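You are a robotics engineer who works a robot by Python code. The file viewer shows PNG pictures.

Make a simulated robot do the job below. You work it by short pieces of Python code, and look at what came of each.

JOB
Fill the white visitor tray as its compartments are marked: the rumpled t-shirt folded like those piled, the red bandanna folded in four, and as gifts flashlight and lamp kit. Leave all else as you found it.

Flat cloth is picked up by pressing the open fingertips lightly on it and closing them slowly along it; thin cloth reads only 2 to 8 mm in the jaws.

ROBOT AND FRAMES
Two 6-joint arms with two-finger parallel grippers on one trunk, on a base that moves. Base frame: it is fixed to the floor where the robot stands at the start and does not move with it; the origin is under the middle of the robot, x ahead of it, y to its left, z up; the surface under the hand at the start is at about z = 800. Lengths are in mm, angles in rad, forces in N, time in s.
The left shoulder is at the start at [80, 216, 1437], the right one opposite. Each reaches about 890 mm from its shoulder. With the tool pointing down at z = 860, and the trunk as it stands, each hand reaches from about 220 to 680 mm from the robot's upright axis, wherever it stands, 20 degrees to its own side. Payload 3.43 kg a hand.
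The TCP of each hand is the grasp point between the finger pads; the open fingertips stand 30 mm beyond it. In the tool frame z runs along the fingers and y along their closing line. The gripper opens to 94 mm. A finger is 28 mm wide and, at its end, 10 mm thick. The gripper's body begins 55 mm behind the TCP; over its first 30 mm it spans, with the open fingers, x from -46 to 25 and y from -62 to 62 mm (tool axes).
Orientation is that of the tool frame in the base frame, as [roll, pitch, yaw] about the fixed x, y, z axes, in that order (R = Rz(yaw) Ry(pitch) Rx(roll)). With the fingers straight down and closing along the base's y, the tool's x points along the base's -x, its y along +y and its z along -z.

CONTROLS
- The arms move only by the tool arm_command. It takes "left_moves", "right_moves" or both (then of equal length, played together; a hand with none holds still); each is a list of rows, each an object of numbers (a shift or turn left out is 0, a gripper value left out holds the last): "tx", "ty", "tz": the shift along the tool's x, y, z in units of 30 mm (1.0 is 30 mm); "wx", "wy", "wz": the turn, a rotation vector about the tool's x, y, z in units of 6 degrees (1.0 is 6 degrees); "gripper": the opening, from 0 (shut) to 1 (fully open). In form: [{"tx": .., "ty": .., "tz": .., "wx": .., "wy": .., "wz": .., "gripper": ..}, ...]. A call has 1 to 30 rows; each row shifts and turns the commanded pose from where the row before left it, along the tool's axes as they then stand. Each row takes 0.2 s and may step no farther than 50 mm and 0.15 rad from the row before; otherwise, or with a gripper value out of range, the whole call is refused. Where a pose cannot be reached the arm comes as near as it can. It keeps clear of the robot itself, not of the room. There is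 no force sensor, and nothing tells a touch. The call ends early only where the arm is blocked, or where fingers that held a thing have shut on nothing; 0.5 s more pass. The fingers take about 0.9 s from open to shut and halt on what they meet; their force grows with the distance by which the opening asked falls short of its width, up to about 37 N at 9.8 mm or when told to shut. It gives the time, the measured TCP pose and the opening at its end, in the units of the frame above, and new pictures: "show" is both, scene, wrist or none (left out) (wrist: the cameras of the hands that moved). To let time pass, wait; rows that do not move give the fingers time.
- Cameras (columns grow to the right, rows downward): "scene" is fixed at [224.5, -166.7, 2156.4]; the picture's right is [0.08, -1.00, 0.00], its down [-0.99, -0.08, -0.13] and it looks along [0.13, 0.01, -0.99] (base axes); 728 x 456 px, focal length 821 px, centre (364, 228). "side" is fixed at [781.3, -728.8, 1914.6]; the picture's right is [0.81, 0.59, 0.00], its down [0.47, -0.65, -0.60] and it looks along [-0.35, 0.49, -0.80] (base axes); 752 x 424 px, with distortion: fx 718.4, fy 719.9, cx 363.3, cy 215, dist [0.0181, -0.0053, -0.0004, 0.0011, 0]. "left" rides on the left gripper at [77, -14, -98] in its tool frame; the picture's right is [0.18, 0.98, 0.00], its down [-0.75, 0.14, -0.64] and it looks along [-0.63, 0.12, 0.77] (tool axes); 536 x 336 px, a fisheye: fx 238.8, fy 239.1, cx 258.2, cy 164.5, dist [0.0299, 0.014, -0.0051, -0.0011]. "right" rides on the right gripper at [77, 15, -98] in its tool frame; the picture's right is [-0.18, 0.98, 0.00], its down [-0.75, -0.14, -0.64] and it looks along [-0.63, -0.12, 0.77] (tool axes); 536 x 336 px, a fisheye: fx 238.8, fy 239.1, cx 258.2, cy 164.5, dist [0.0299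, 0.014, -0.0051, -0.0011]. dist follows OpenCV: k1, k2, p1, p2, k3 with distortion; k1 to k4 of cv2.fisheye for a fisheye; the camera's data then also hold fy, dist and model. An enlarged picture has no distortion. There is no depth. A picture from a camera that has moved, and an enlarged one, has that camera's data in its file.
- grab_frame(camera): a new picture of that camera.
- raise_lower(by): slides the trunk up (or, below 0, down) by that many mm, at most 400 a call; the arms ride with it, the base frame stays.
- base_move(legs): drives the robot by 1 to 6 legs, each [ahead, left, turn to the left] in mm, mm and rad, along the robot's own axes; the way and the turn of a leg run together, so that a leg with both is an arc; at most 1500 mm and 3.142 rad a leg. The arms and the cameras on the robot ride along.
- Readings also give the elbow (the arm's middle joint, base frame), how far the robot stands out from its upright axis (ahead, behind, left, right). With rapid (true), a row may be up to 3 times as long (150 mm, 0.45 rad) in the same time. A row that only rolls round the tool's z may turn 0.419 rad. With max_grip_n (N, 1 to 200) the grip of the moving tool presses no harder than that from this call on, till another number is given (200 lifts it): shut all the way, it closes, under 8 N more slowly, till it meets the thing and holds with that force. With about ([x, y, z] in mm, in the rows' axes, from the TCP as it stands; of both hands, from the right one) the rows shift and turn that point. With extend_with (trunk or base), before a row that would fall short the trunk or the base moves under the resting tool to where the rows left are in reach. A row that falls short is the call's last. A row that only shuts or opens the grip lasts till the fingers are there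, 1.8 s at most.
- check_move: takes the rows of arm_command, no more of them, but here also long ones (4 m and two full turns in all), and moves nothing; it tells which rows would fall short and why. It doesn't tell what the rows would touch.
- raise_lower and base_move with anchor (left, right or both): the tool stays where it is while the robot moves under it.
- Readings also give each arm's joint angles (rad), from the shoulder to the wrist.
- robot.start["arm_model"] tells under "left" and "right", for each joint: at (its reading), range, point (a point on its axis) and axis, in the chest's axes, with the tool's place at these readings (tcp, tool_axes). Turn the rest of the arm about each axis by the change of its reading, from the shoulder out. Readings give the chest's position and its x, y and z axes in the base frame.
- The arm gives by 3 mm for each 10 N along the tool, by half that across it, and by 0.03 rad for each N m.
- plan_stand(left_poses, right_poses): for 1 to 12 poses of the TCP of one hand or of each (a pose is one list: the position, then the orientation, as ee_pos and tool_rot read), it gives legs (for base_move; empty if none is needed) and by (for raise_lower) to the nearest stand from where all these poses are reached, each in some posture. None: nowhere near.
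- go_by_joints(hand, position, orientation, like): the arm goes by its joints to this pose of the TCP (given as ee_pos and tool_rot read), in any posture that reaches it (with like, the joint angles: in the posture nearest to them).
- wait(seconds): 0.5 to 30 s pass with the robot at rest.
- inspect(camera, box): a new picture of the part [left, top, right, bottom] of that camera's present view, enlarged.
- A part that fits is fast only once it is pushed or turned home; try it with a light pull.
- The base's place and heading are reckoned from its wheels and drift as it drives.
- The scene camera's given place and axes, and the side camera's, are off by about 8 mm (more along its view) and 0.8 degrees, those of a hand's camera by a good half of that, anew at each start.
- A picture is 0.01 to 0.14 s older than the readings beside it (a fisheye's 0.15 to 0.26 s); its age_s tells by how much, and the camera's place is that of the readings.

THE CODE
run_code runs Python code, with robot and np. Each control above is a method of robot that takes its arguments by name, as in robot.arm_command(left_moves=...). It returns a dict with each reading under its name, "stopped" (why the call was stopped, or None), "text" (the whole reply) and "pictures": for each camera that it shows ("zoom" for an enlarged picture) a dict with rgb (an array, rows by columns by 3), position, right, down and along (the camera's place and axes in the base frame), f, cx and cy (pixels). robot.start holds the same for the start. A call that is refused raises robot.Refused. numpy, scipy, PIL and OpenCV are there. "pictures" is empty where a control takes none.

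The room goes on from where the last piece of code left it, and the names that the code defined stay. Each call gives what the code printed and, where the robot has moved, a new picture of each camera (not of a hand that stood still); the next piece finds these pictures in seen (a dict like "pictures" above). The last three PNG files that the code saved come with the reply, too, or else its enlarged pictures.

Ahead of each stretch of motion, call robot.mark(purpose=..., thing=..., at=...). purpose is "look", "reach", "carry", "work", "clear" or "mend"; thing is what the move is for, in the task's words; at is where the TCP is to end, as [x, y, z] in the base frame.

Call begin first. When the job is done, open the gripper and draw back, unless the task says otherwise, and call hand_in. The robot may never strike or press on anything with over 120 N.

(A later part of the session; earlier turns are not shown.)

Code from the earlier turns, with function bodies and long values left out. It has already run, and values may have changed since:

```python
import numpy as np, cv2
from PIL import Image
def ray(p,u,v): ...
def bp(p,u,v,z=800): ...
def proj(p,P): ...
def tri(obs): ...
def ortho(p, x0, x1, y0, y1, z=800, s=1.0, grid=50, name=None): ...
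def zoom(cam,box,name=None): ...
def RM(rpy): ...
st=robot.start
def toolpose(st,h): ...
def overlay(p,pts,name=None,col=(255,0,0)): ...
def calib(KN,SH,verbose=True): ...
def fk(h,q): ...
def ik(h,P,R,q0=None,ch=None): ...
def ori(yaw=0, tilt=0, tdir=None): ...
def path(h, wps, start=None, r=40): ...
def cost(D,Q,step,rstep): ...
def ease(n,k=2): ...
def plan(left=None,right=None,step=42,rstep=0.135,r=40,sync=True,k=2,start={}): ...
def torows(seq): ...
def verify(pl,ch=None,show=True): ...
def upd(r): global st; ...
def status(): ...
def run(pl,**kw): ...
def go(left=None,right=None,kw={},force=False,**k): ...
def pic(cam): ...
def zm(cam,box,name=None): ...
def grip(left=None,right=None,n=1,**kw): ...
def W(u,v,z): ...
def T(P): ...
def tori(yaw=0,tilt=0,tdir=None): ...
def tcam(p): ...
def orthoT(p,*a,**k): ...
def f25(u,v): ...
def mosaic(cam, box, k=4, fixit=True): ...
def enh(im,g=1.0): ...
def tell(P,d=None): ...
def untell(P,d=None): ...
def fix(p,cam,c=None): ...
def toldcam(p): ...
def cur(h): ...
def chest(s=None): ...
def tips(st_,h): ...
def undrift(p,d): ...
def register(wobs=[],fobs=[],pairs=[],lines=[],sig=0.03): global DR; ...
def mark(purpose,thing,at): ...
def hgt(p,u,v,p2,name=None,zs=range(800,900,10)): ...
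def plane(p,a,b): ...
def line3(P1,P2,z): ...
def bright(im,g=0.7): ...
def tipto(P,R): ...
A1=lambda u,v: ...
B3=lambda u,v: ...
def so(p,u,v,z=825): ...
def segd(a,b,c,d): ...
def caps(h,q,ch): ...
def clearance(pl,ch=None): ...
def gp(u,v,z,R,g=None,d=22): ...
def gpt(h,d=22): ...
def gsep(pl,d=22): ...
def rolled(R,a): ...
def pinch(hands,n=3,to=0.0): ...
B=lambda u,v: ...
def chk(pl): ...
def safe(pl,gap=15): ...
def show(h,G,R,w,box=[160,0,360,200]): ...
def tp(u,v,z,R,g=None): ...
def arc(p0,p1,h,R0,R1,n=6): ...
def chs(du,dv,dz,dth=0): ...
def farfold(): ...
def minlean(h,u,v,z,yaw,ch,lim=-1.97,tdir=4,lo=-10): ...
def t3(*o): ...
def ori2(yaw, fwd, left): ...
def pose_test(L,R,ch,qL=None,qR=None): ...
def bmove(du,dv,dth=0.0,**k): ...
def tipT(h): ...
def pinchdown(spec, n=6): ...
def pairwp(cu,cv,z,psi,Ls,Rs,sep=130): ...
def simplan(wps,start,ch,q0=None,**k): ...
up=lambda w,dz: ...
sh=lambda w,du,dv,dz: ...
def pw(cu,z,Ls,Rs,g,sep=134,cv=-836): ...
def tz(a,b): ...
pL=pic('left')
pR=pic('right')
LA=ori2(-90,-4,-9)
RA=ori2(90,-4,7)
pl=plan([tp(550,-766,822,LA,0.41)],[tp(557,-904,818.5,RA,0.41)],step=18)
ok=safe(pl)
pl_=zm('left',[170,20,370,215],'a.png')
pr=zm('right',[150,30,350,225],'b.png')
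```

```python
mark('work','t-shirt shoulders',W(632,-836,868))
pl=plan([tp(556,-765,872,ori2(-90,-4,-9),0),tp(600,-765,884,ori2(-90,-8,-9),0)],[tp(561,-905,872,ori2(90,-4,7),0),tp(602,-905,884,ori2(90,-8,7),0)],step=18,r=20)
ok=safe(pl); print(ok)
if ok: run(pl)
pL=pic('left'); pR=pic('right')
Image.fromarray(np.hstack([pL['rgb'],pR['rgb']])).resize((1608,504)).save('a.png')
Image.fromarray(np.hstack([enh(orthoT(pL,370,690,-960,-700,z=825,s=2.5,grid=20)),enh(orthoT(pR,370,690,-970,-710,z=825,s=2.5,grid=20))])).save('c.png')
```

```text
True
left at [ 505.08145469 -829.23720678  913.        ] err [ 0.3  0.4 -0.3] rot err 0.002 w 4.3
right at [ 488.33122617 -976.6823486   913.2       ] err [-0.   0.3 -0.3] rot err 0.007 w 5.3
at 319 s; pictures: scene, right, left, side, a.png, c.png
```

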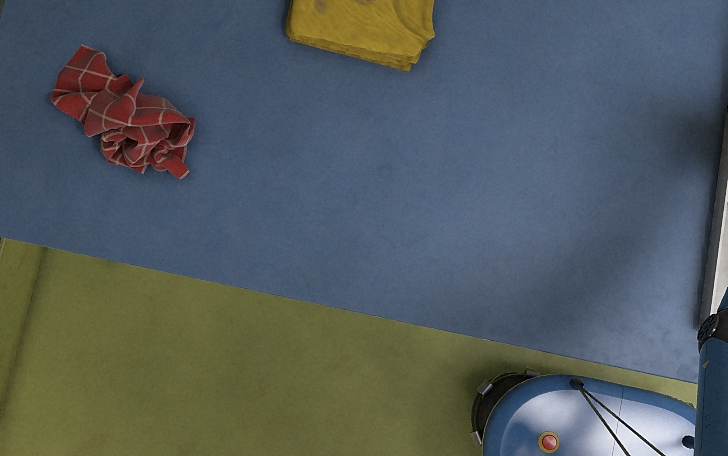

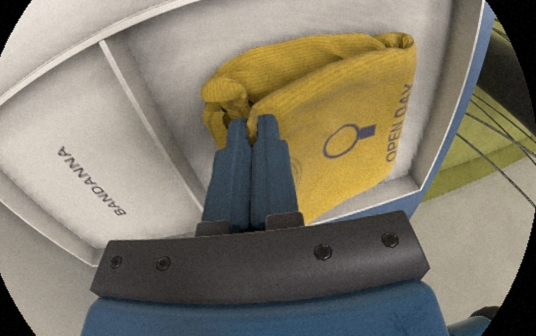

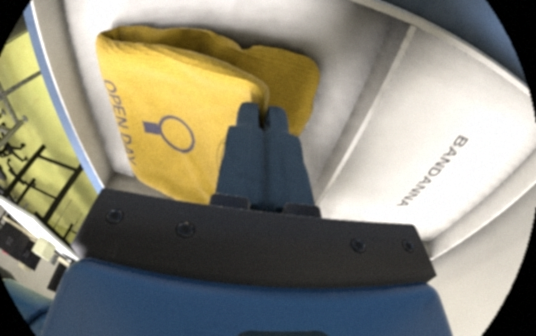

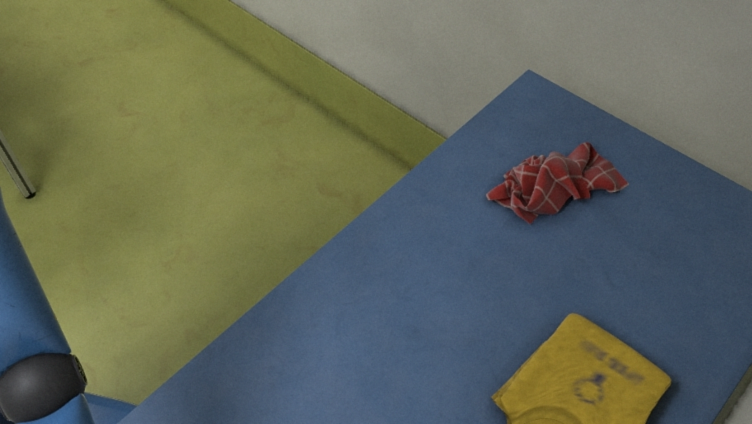

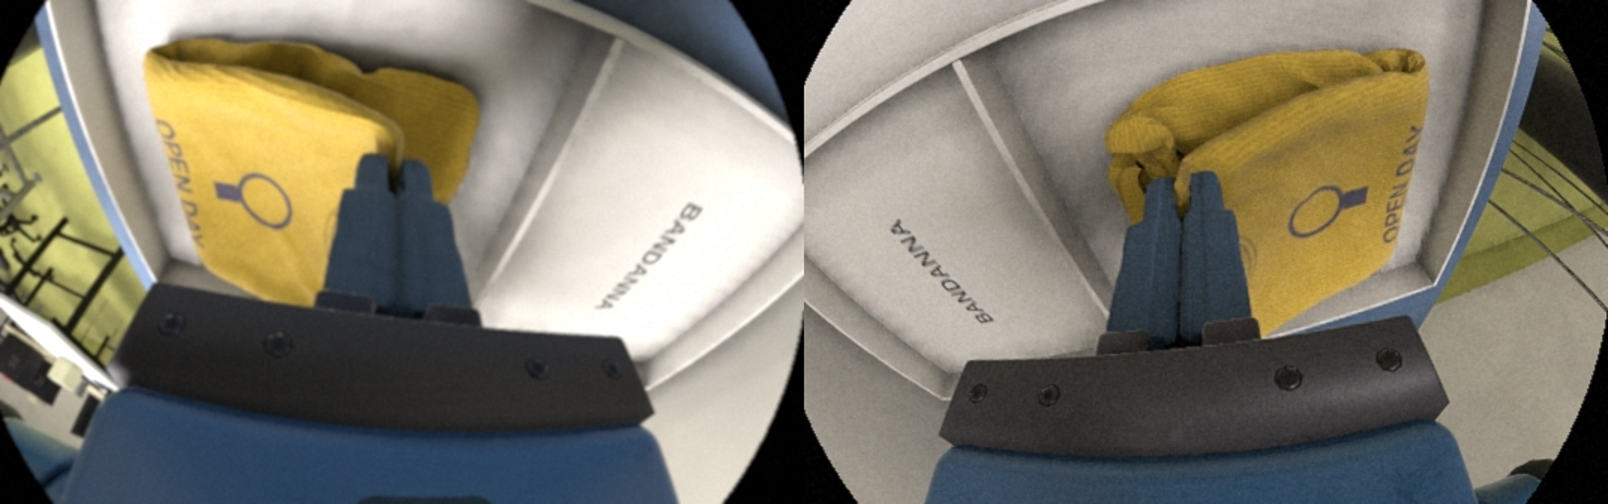

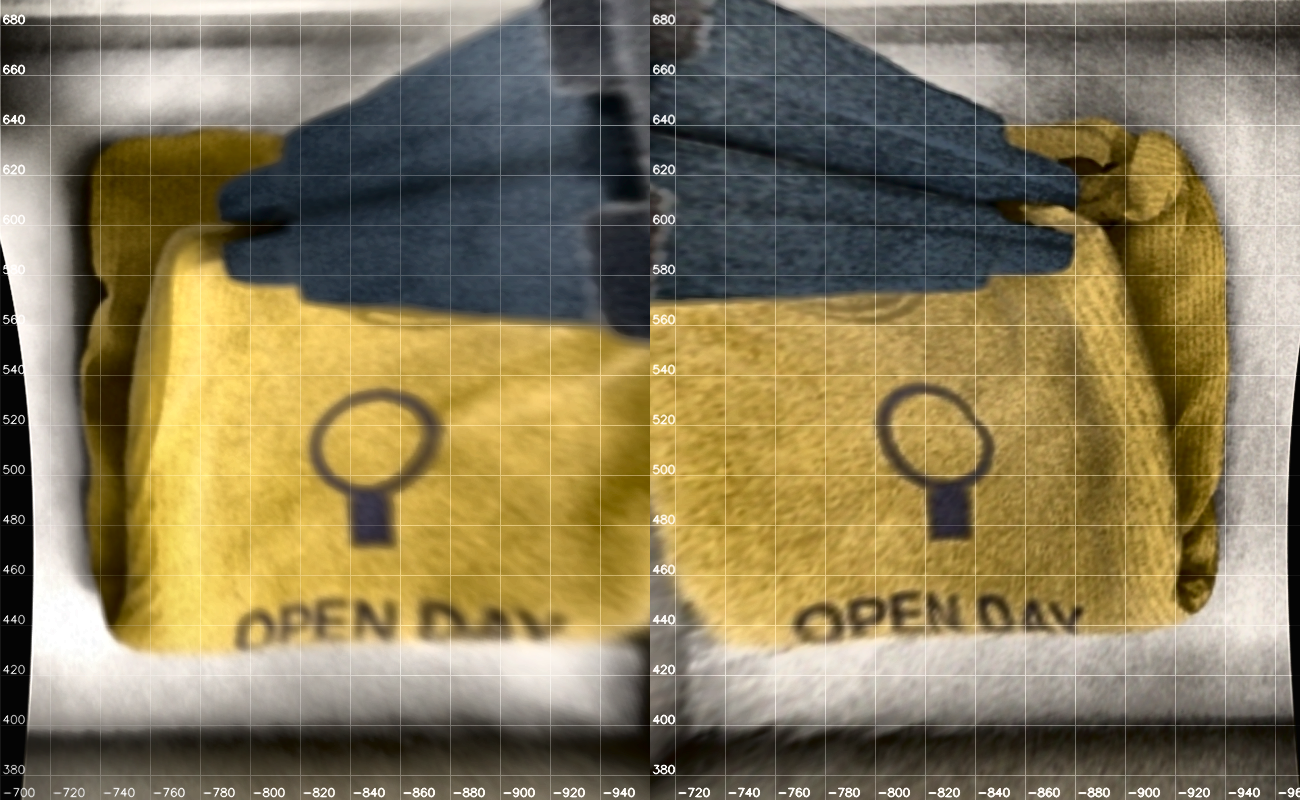

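```python
pl=plan([tp(630,-764,866,ori2(-90,-7,-10),0),tp(641,-764,830,ori2(-90,-7,-11),0)],[tp(632,-906,866,ori2(90,-10,7),0),tp(643,-906,834,ori2(90,-12,7),0)],step=18,r=20)
ok=safe(pl); print(ok)
if ok:
    run(pl)
    mark('clear','folded t-shirt',W(600,-836,960))
    grip(left=0.2,right=0.2)
    pl=plan([tp(651,-764,832,ori2(-90,-4,-11),0.2),tp(655,-764,856,ori2(-90,-3,-11),0.25),tp(600,-745,945,ori2(-90,16,-14),0.42)],[tp(653,-906,835,ori2(90,-8,7),0.2),tp(657,-906,858,ori2(90,-5,7),0.25),tp(600,-925,945,ori2(90,18,10),0.42)],step=24,r=10)
    ok=safe(pl); print(ok)
    if ok: run(pl)
pL=pic('left'); pR=pic('right')
Image.fromarray(np.hstack([pL['rgb'],pR['rgb']])).resize((1608,504)).save('a.png')
Image.fromarray(np.hstack([enh(orthoT(pL,370,700,-960,-700,z=830,s=2.5,grid=20)),enh(orthoT(pR,370,700,-970,-710,z=830,s=2.5,grid=20))])).save('c.png')
```

```text
True
left at [ 544.55673717 -833.12977316  859.6       ] err [-0.6 -0.5  0.4] rot err 0.005 w 4.6
right at [ 530.31179445 -982.9777348   863.2       ] err [-0.6  0.3  0.1] rot err 0.003 w 5.3
grip None 18.5 19.1 [554.6, -802.8, 859.2] [546.5, -953.1, 862.8]
True
left at [ 495.03656497 -805.31336531  973.1       ] err [-0.5  0.6  0.1] rot err 0.004 w 39.6
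right at [ 470.41969245 -996.47722065  973.6       ] err [-0.1 -0.2  0.5] rot err 0.002 w 38.9
at 329 s; pictures: scene, right, left, side, a.png, c.png
```

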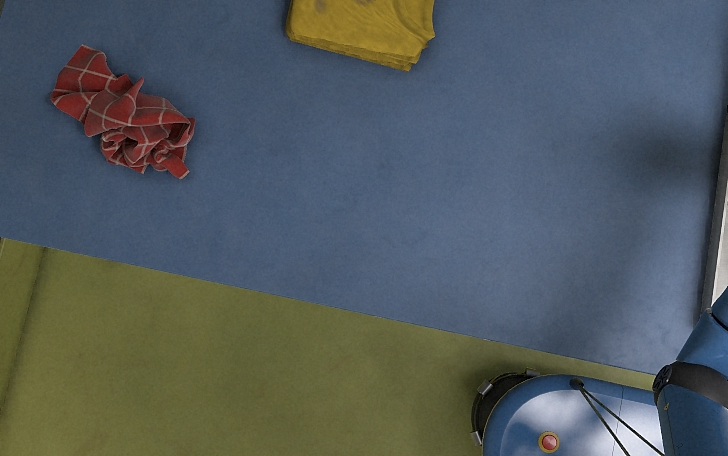

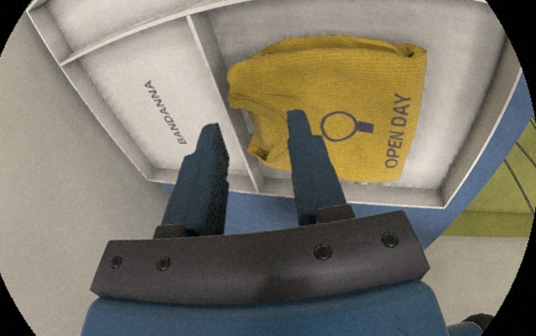

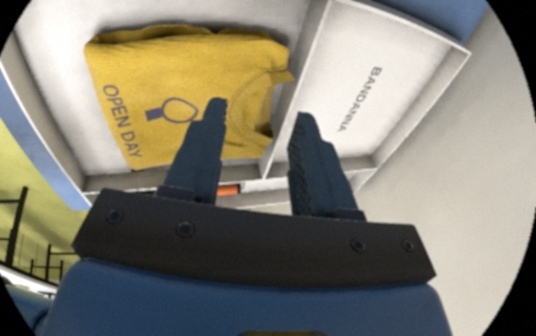

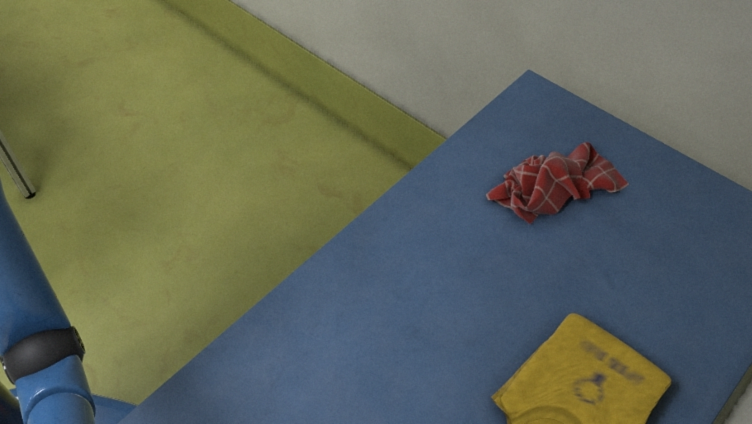

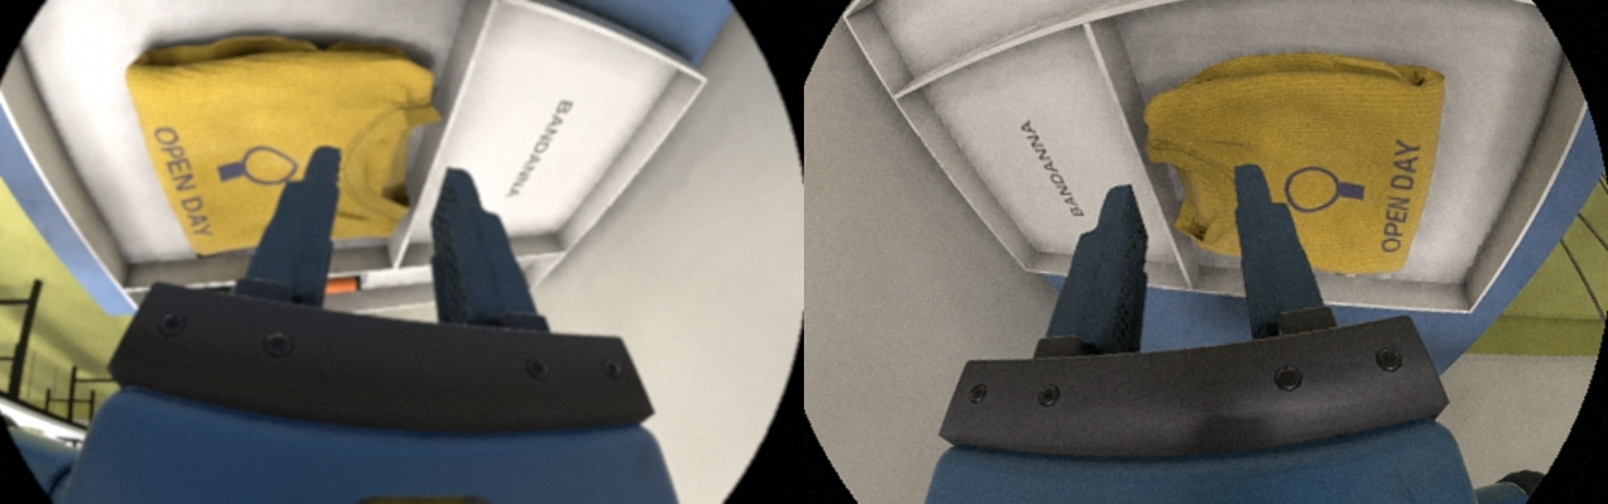

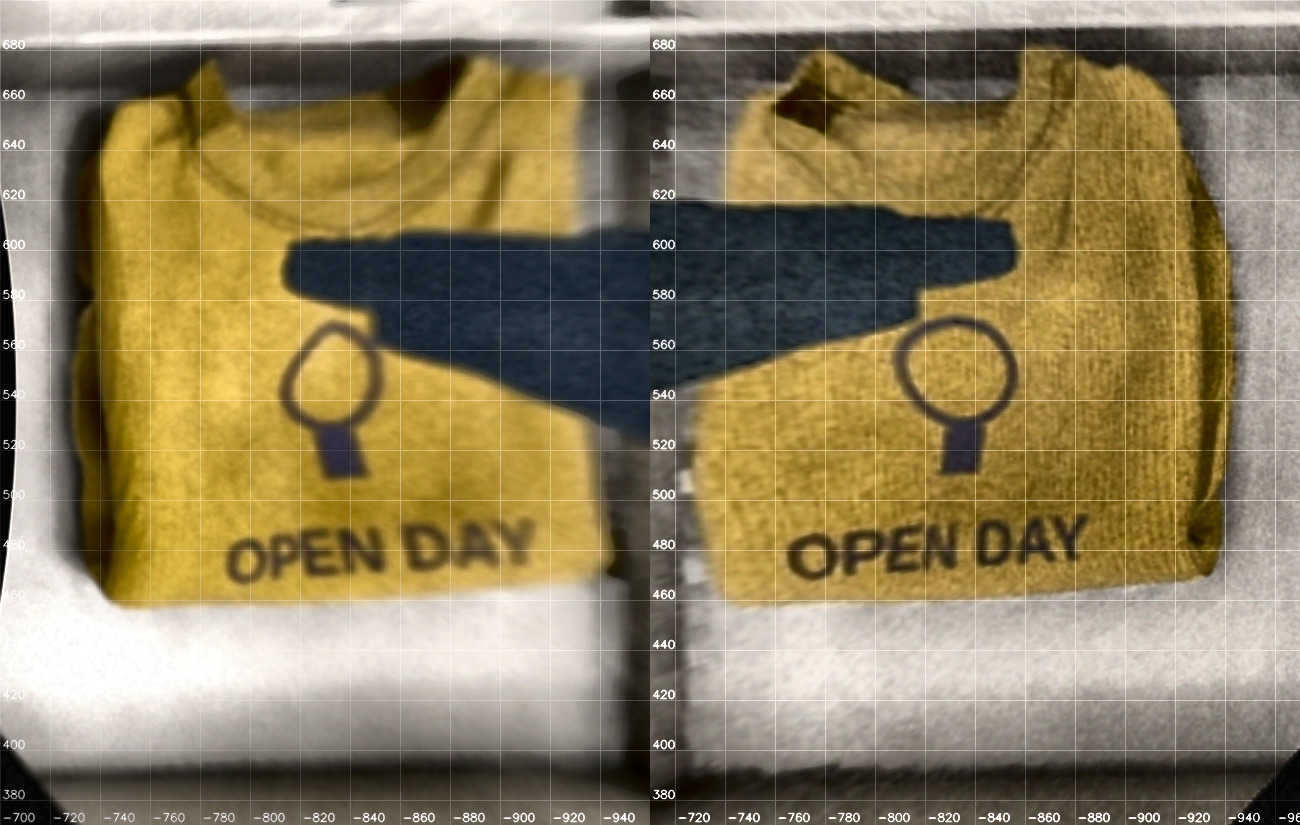

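```python
ps=zm('scene',[40,35,210,190],'a.png'); pd=zm('side',[475,130,640,235],'b.png')
m=mosaic('scene',[30,25,220,200],k=3)
Image.fromarray(bright(orthoT(m,440,740,150,500,z=812,s=3.6,grid=50)) if 'bright' in globals() else orthoT(m,440,740,150,500,z=812,s=3.6,grid=50)).save('c.png')
Image.fromarray(bright(ps['rgb'])).resize((1456,912)).save('a.png'); Image.fromarray(bright(pd['rgb'])).resize((1504,842)).save('b.png')
```

```text
at 329 s; pictures: c.png, a.png, b.png
```

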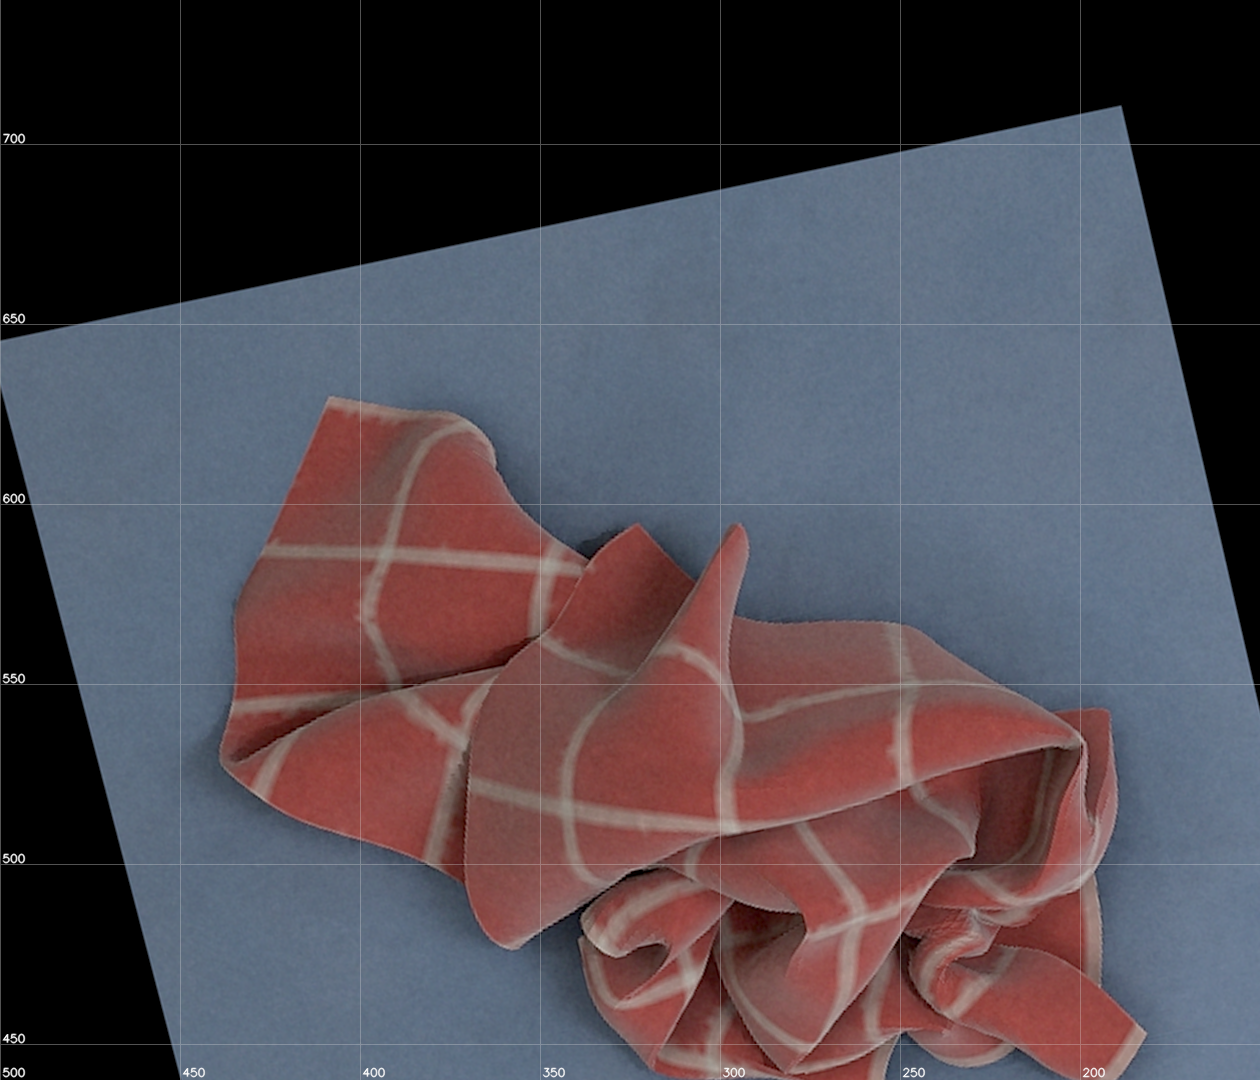

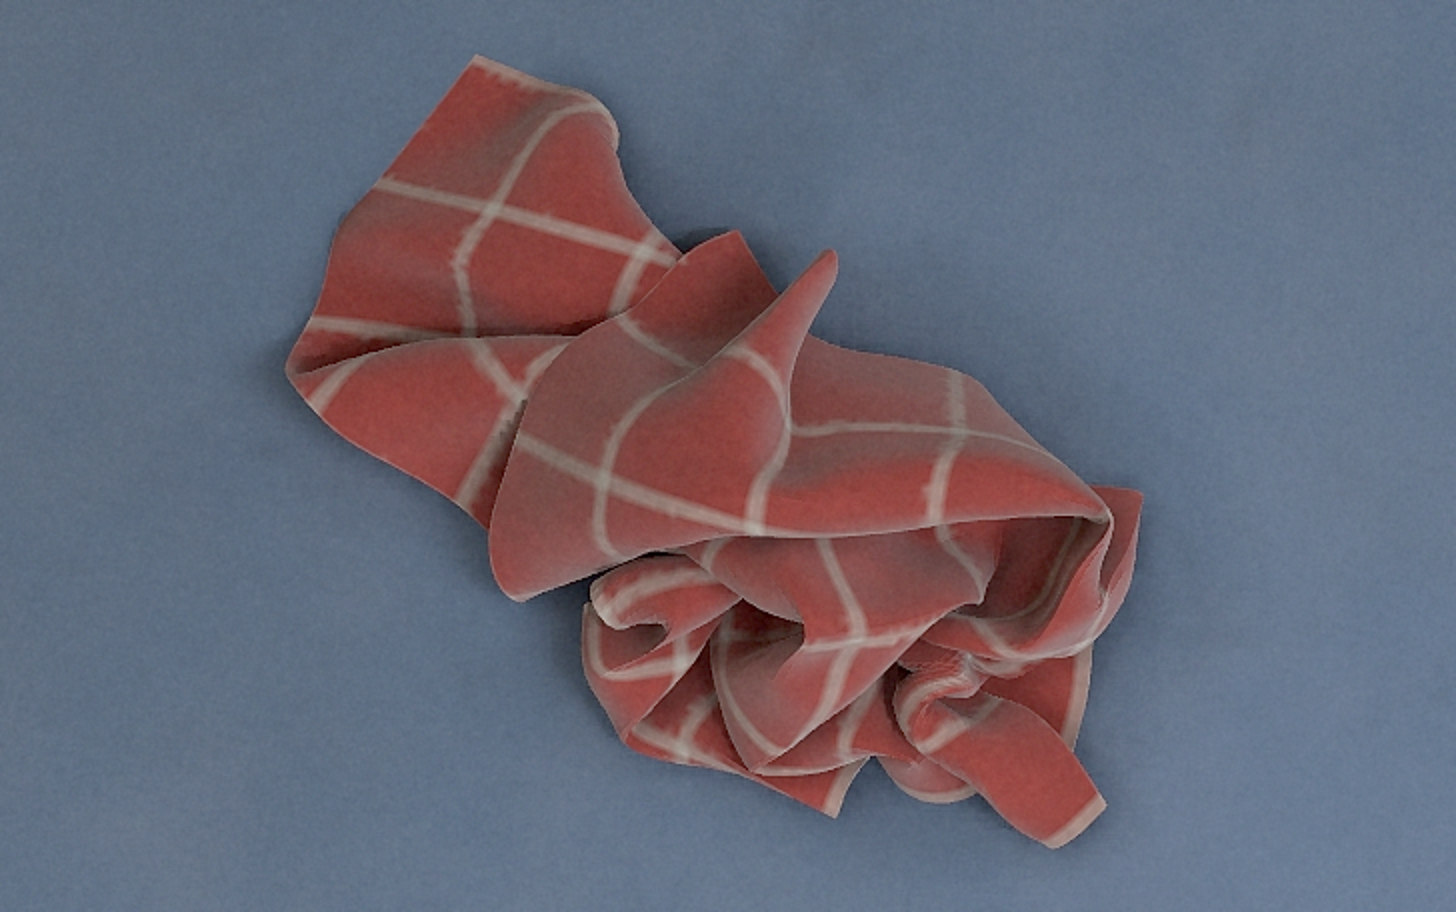

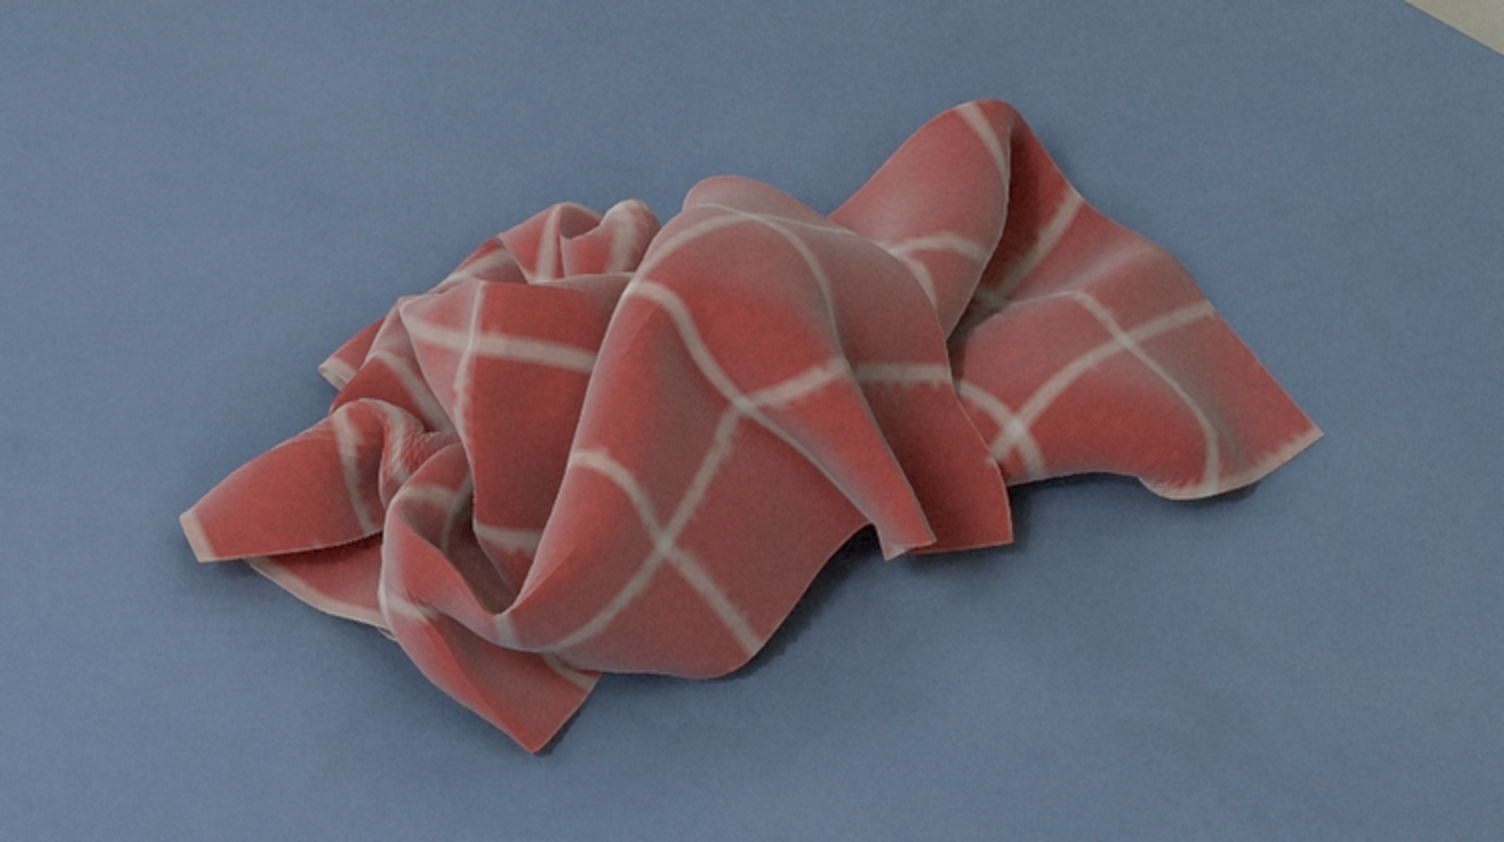

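```python
pd=zm('side',[500,170,600,230],'b.png'); ps=zm('scene',[105,65,205,135],'a.png')
Image.fromarray(bright(enh(ps['rgb']),0.8)).resize((1456,912),Image.LANCZOS).save('a.png'); Image.fromarray(bright(enh(pd['rgb']),0.8)).resize((1504,848),Image.LANCZOS).save('b.png')
ps2=zm('scene',[95,115,200,185],'c.png'); Image.fromarray(bright(enh(ps2['rgb']),0.8)).resize((1456,912),Image.LANCZOS).save('c.png')
```

```text
at 329 s; pictures: a.png, b.png, c.png
```

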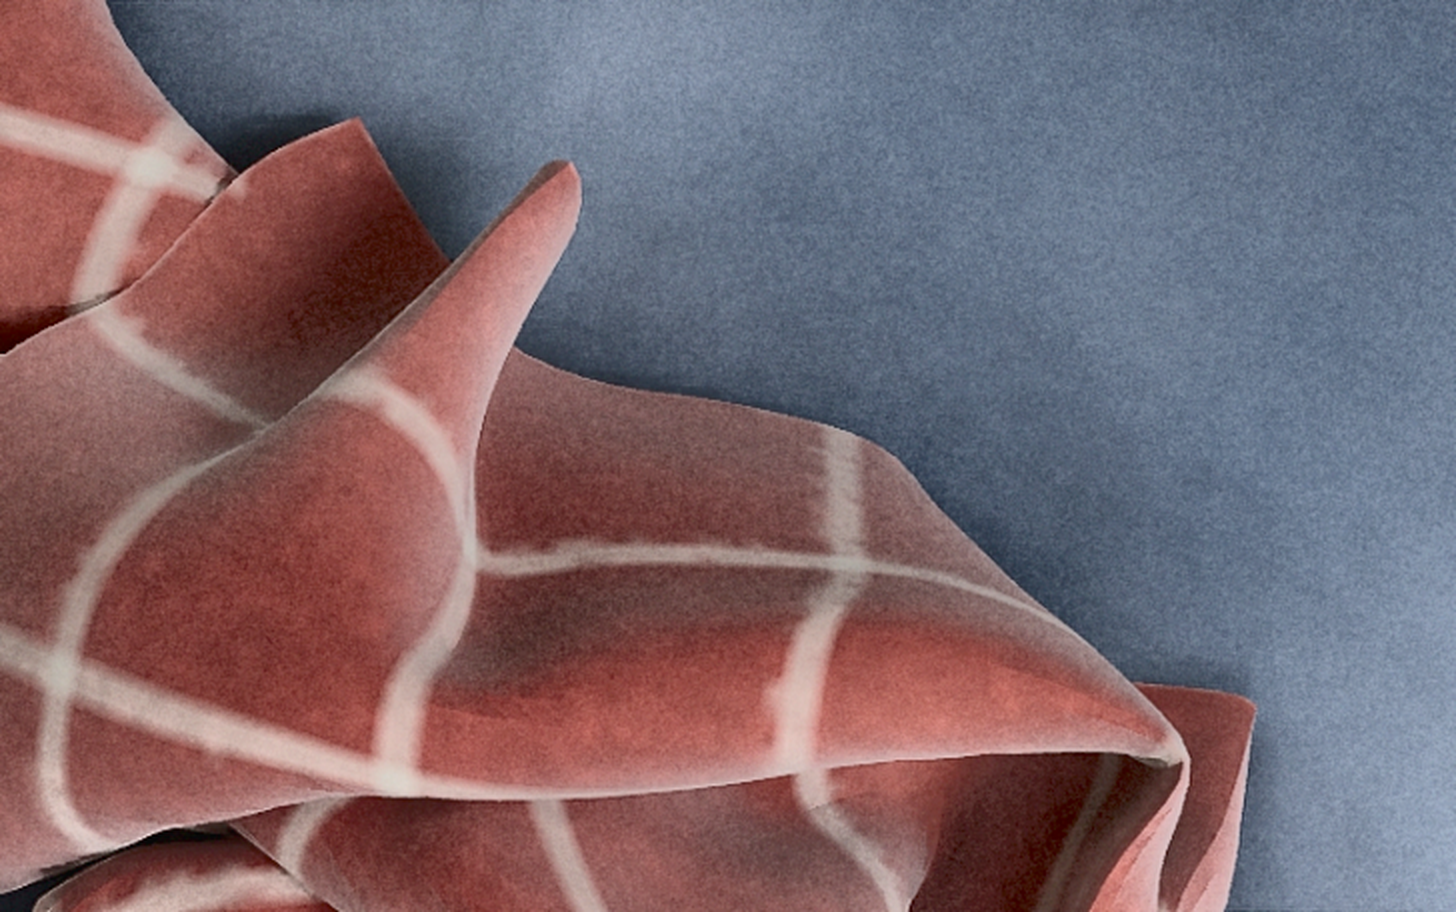

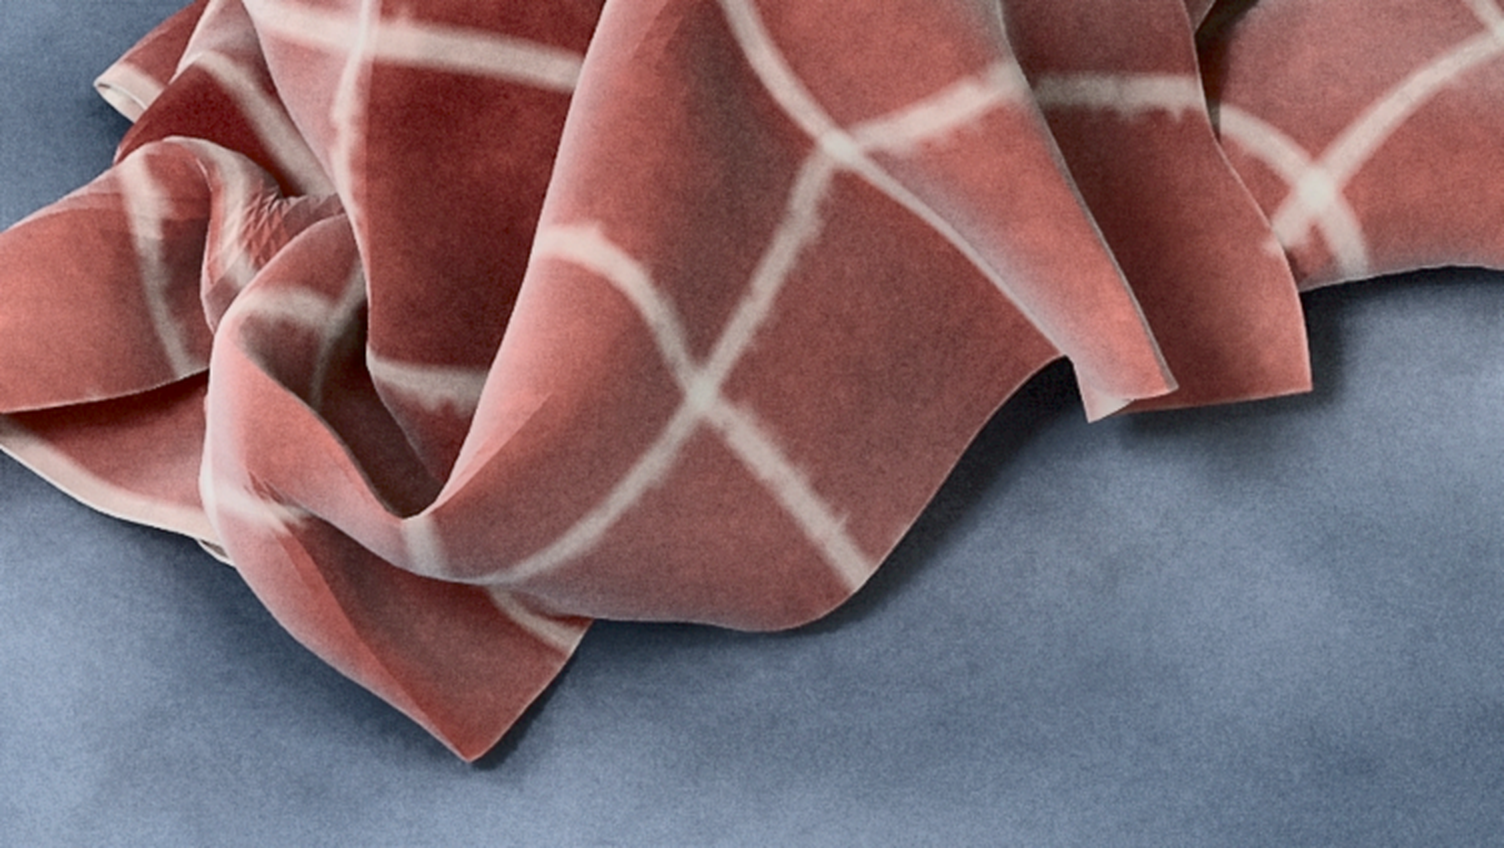

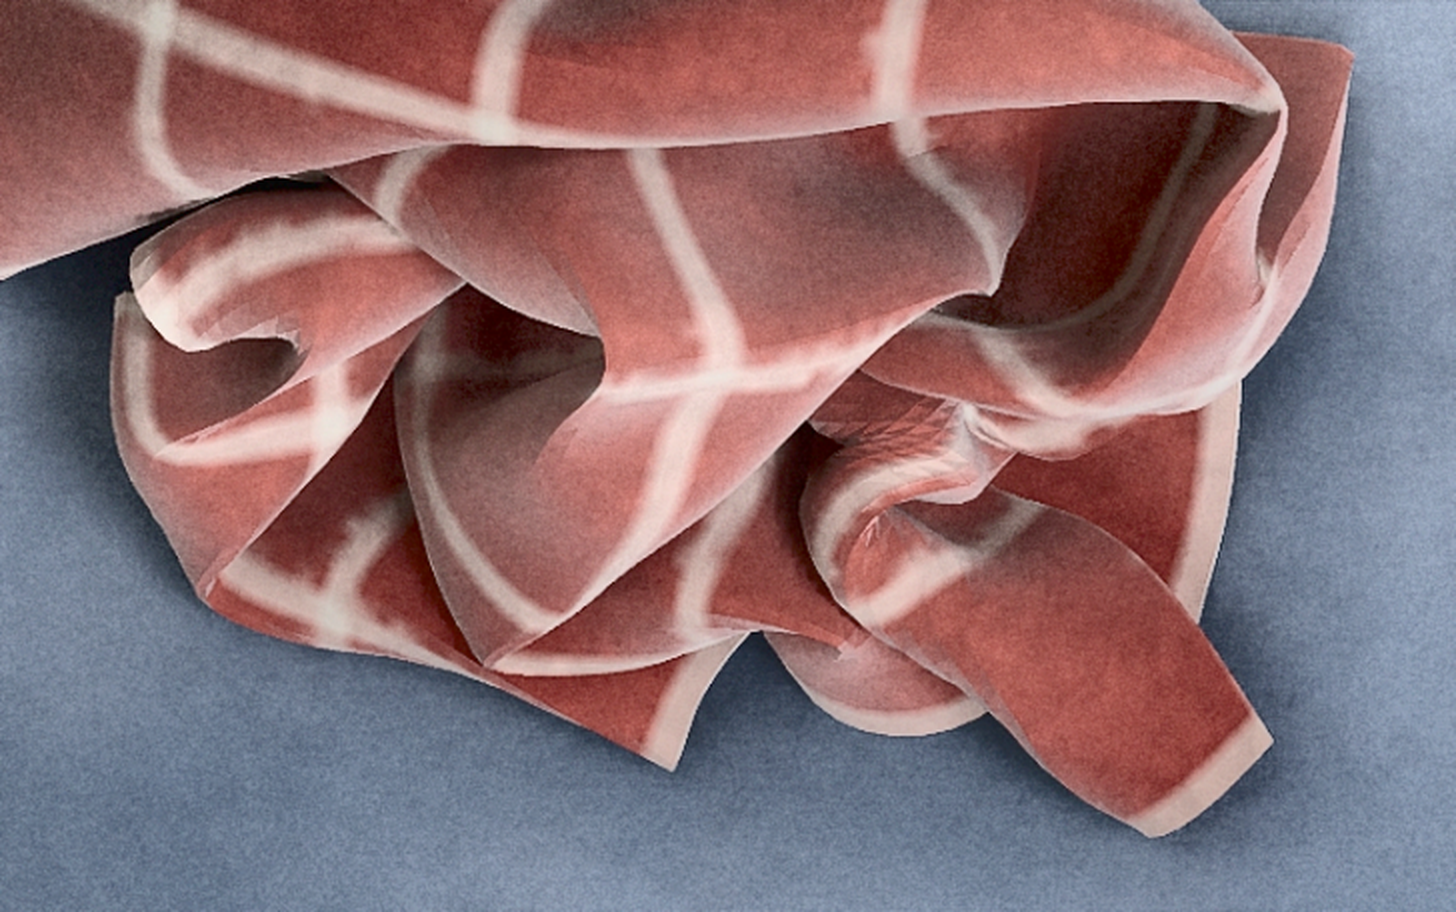

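```python
def t2(a,b): return t3((ps,a[0]/2,a[1]/2),(pd,b[0]/2,b[1]/2))
for n_,a,b in [('B',(358,119),(1310,390)),('B stripe',(92,315),(1197,92)),('ridge tip',(570,163),(1178,388)),('C',(1256,706),(470,762)),('edge stripe',(845,433),(862,582)),('X under',(152,165),(1315,190)),('X top',(465,560),(835,150))]: print(n_,t2(a,b))
psA=zm('scene',[40,35,210,190],'a.png'); pdA=zm('side',[475,130,640,235],'b.png')
def t4(a,b): return t3((psA,a[0]/2,a[1]/2),(pdA,b[0]/2,b[1]/2))
for n_,a,b in [('A',(475,55),(1322,434)),('A s1',(377,183),(1212,308)),('A s2',(312,322),(1078,200)),('A X',(490,208),(1125,340)),('A w',(598,105),(1210,490)),('E',(1106,803),(200,561)),('top',(603,478),(745,215))]: print(n_,t4(a,b))
sc=pic('scene')
for px in((46,250),(10,420),(20,360)): print(T(bp(sc,*px,0)).round())
sd=pic('side')
for px in((255,35),(430,150),(300,30),(440,133)): print(T(bp(sd,*px,0)).round())
print(T(bp(sd,529,70,800)).round())
Image.fromarray(bright(sd['rgb'])).resize((1504,848)).save('c.png')
```

```text
B (array([595.1, 323.6, 809.6]), array([0.1, 0.1]))
B stripe (array([558.6, 344.6, 826.8]), array([0.1, 0.1]))
ridge tip (array([588.1, 286.7, 837.8]), array([0.7, 0.7]))
C (array([543.9, 193.6, 804.6]), array([0.1, 0.1]))
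edge stripe (array([567.4, 252.6, 809.1]), array([0.2, 0.2]))
X under (array([579.9, 342.7, 824.1]), array([0., 0.]))
X top (array([532.9, 284.3, 846.1]), array([0.2, 0.2]))
A (array([632.1, 412.2, 803.2]), array([0.1, 0.1]))
A s1 (array([589.7, 431.1, 802.2]), array([0.4, 0.4]))
A s2 (array([545.4, 438.3, 804.2]), array([0.4, 0.4]))
A X (array([584. , 389.7, 820.8]), array([0.1, 0.1]))
A w (array([622.6, 370.9, 810.5]), array([0.2, 0.2]))
E (array([453.1, 181.2, 814. ]), array([0., 0.]))
top (array([505.2, 323.9, 862.4]), array([0.7, 0.7]))
[298. 697.   0.]
[-144.  678.    0.]
[  8. 691.   0.]
[-1083.   835.     0.]
[-143.  827.    0.]
[-969.  984.    0.]
[-169.  917.    0.]
[289. 563. 800.]
at 329 s; pictures: a.png, b.png, c.png
```

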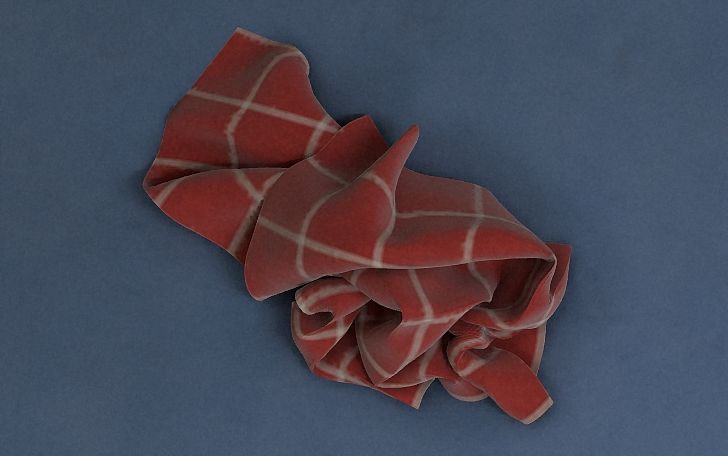

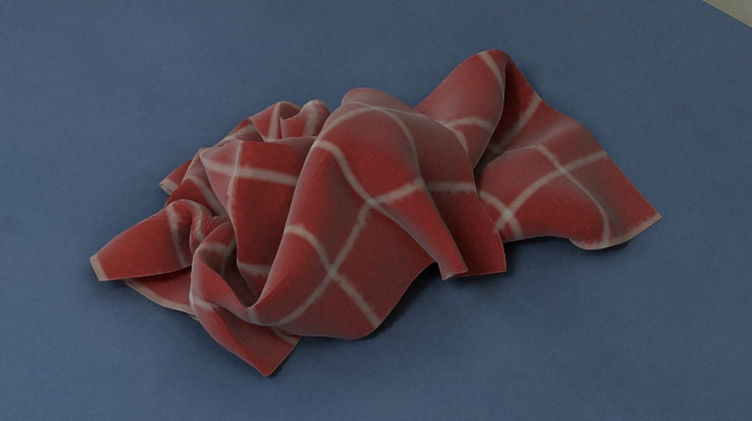

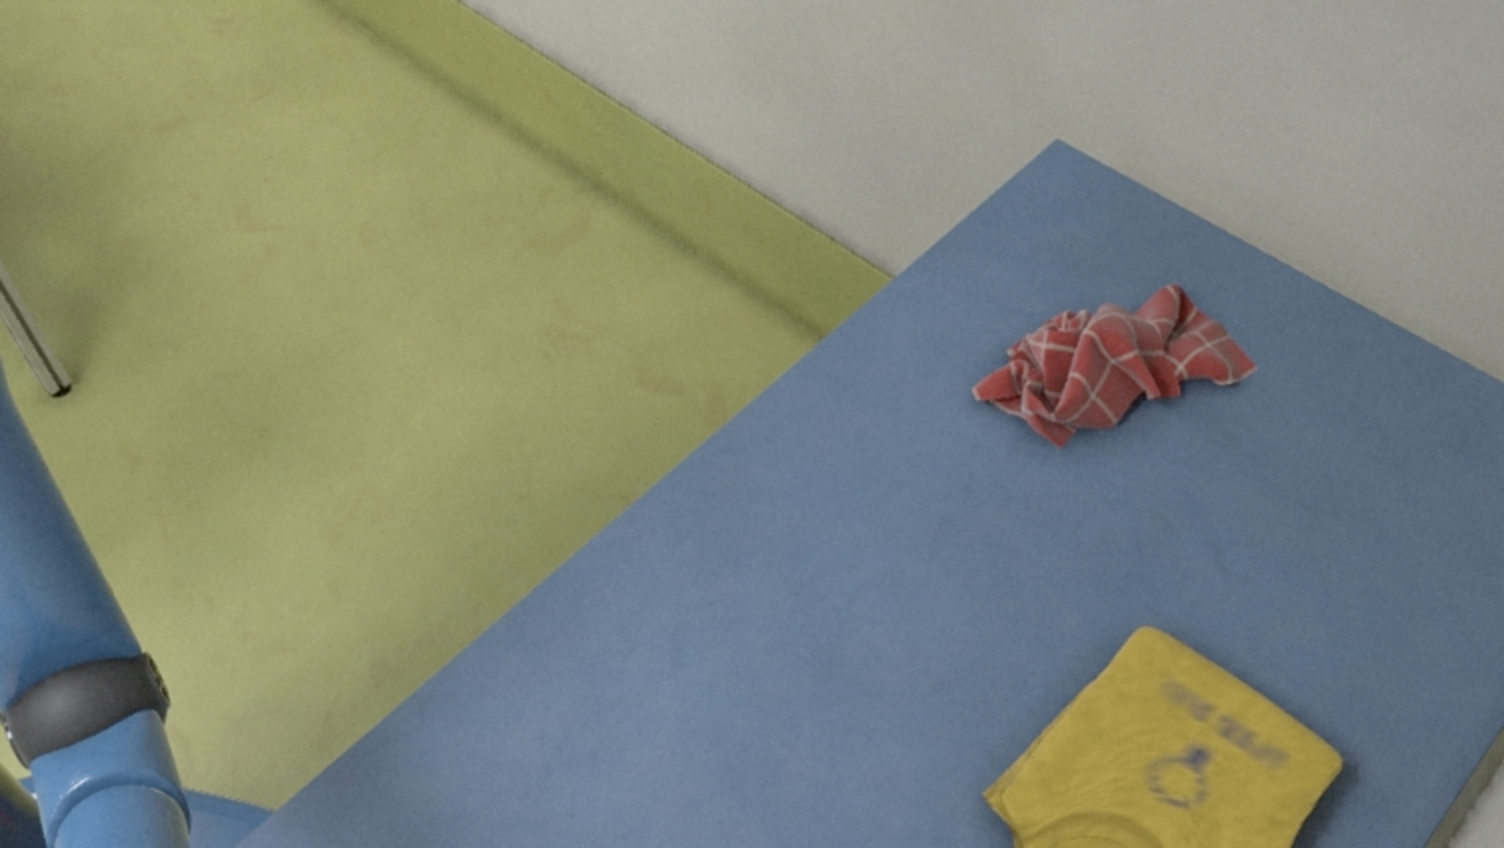

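```python
for px in((160,0),(412,168)): print(T(bp(sd,*px,0)).round())
mark('reach','red bandanna',W(622,402,835))
print(T(chest()[0]))
bmove(5,950)
print(tipT('left'),tipT('right'))
pL=pic('left'); pR=pic('right')
Image.fromarray(np.hstack([pL['rgb'],pR['rgb']])).resize((1608,504)).save('a.png')
```

```text
[-1559.   715.     0.]
[-135.  718.    0.]
[  13.31937233 -757.10652734 1362.5       ]
stopped None chest [  15.7  154.9 1362.5] t 333.7
[601.4 184.5 944.9] [606.9   4.6 945.2]
at 334 s; pictures: scene, right, left, side, a.png
```

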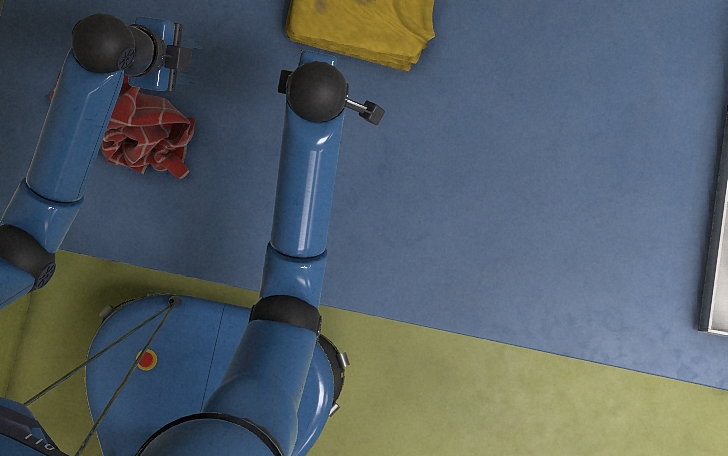

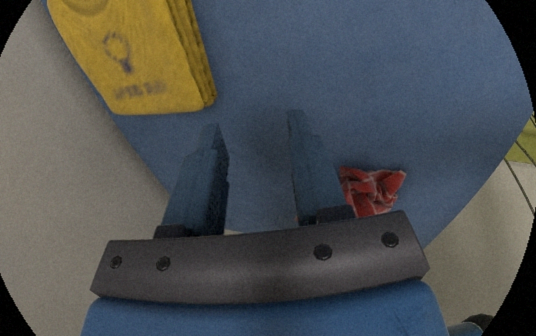

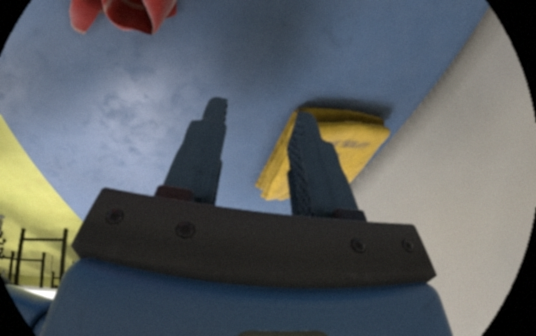

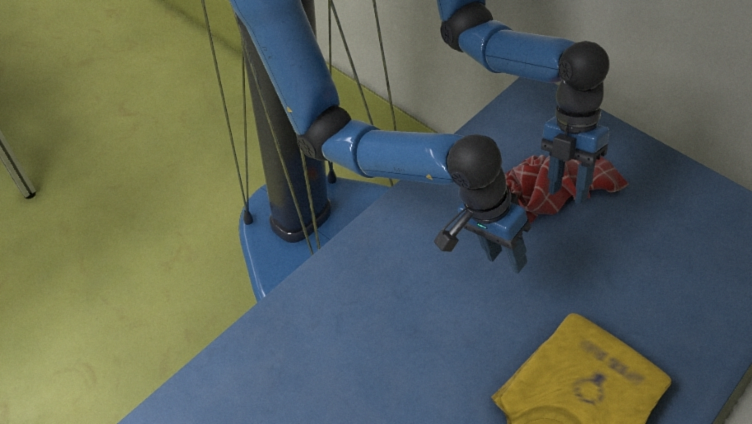

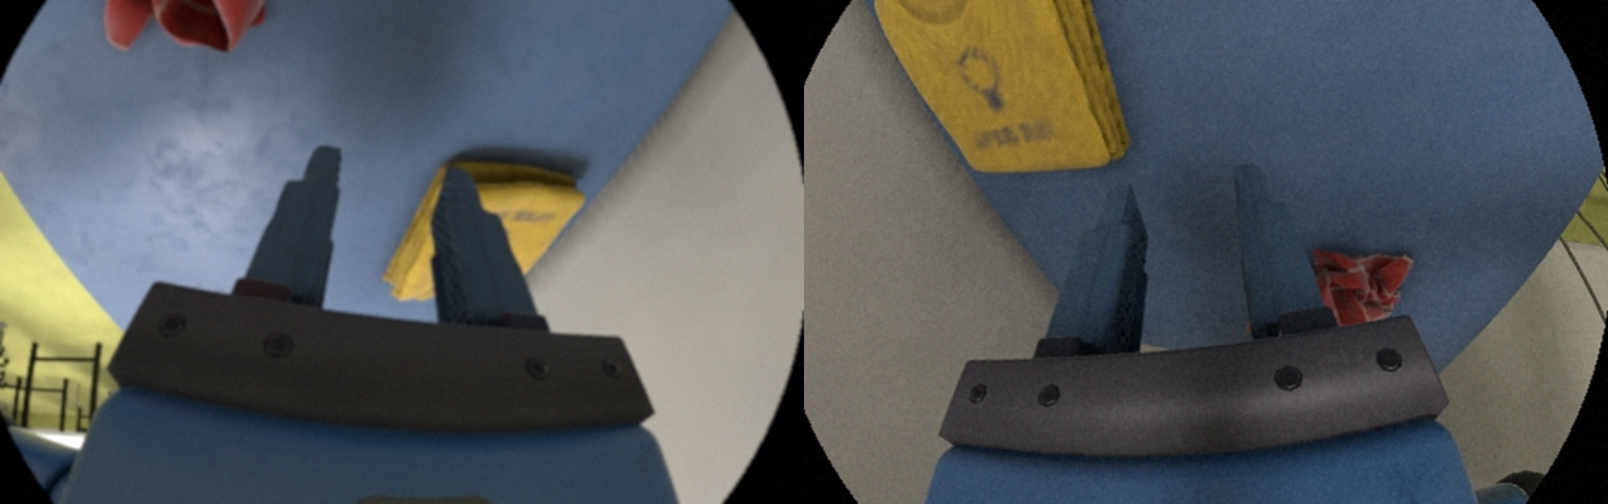

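```python
pl_=zm('left',[55,0,195,80],'a.png'); pr=zm('right',[320,140,420,230],'b.png')
Cw=W(543.9,193.6,804.6); Ew=W(453.1,181.2,814)
print(proj(pl_,Cw),proj(pl_,Ew),proj(pr,Cw),proj(pr,Ew))
pd=zm('side',[460,160,620,290],'c.png')
for h in('left','right'):
    p,R=cur(h); w=st[h+'_gripper_width']
    print(h,[proj(pd,p+30*R[:,2]+s*(w/2+5)*R[:,1]).round() for s in(-1,1)])
```

```text
[466.21043606 277.15589378] [182.07184635 280.50320513] [100.69601226 166.06503463] [408.81684585 194.08139849]
left [array([430., 106.]), array([515., 134.])]
right [array([326., 351.]), array([244., 315.])]
at 334 s; pictures: a.png, b.png, c.png
```

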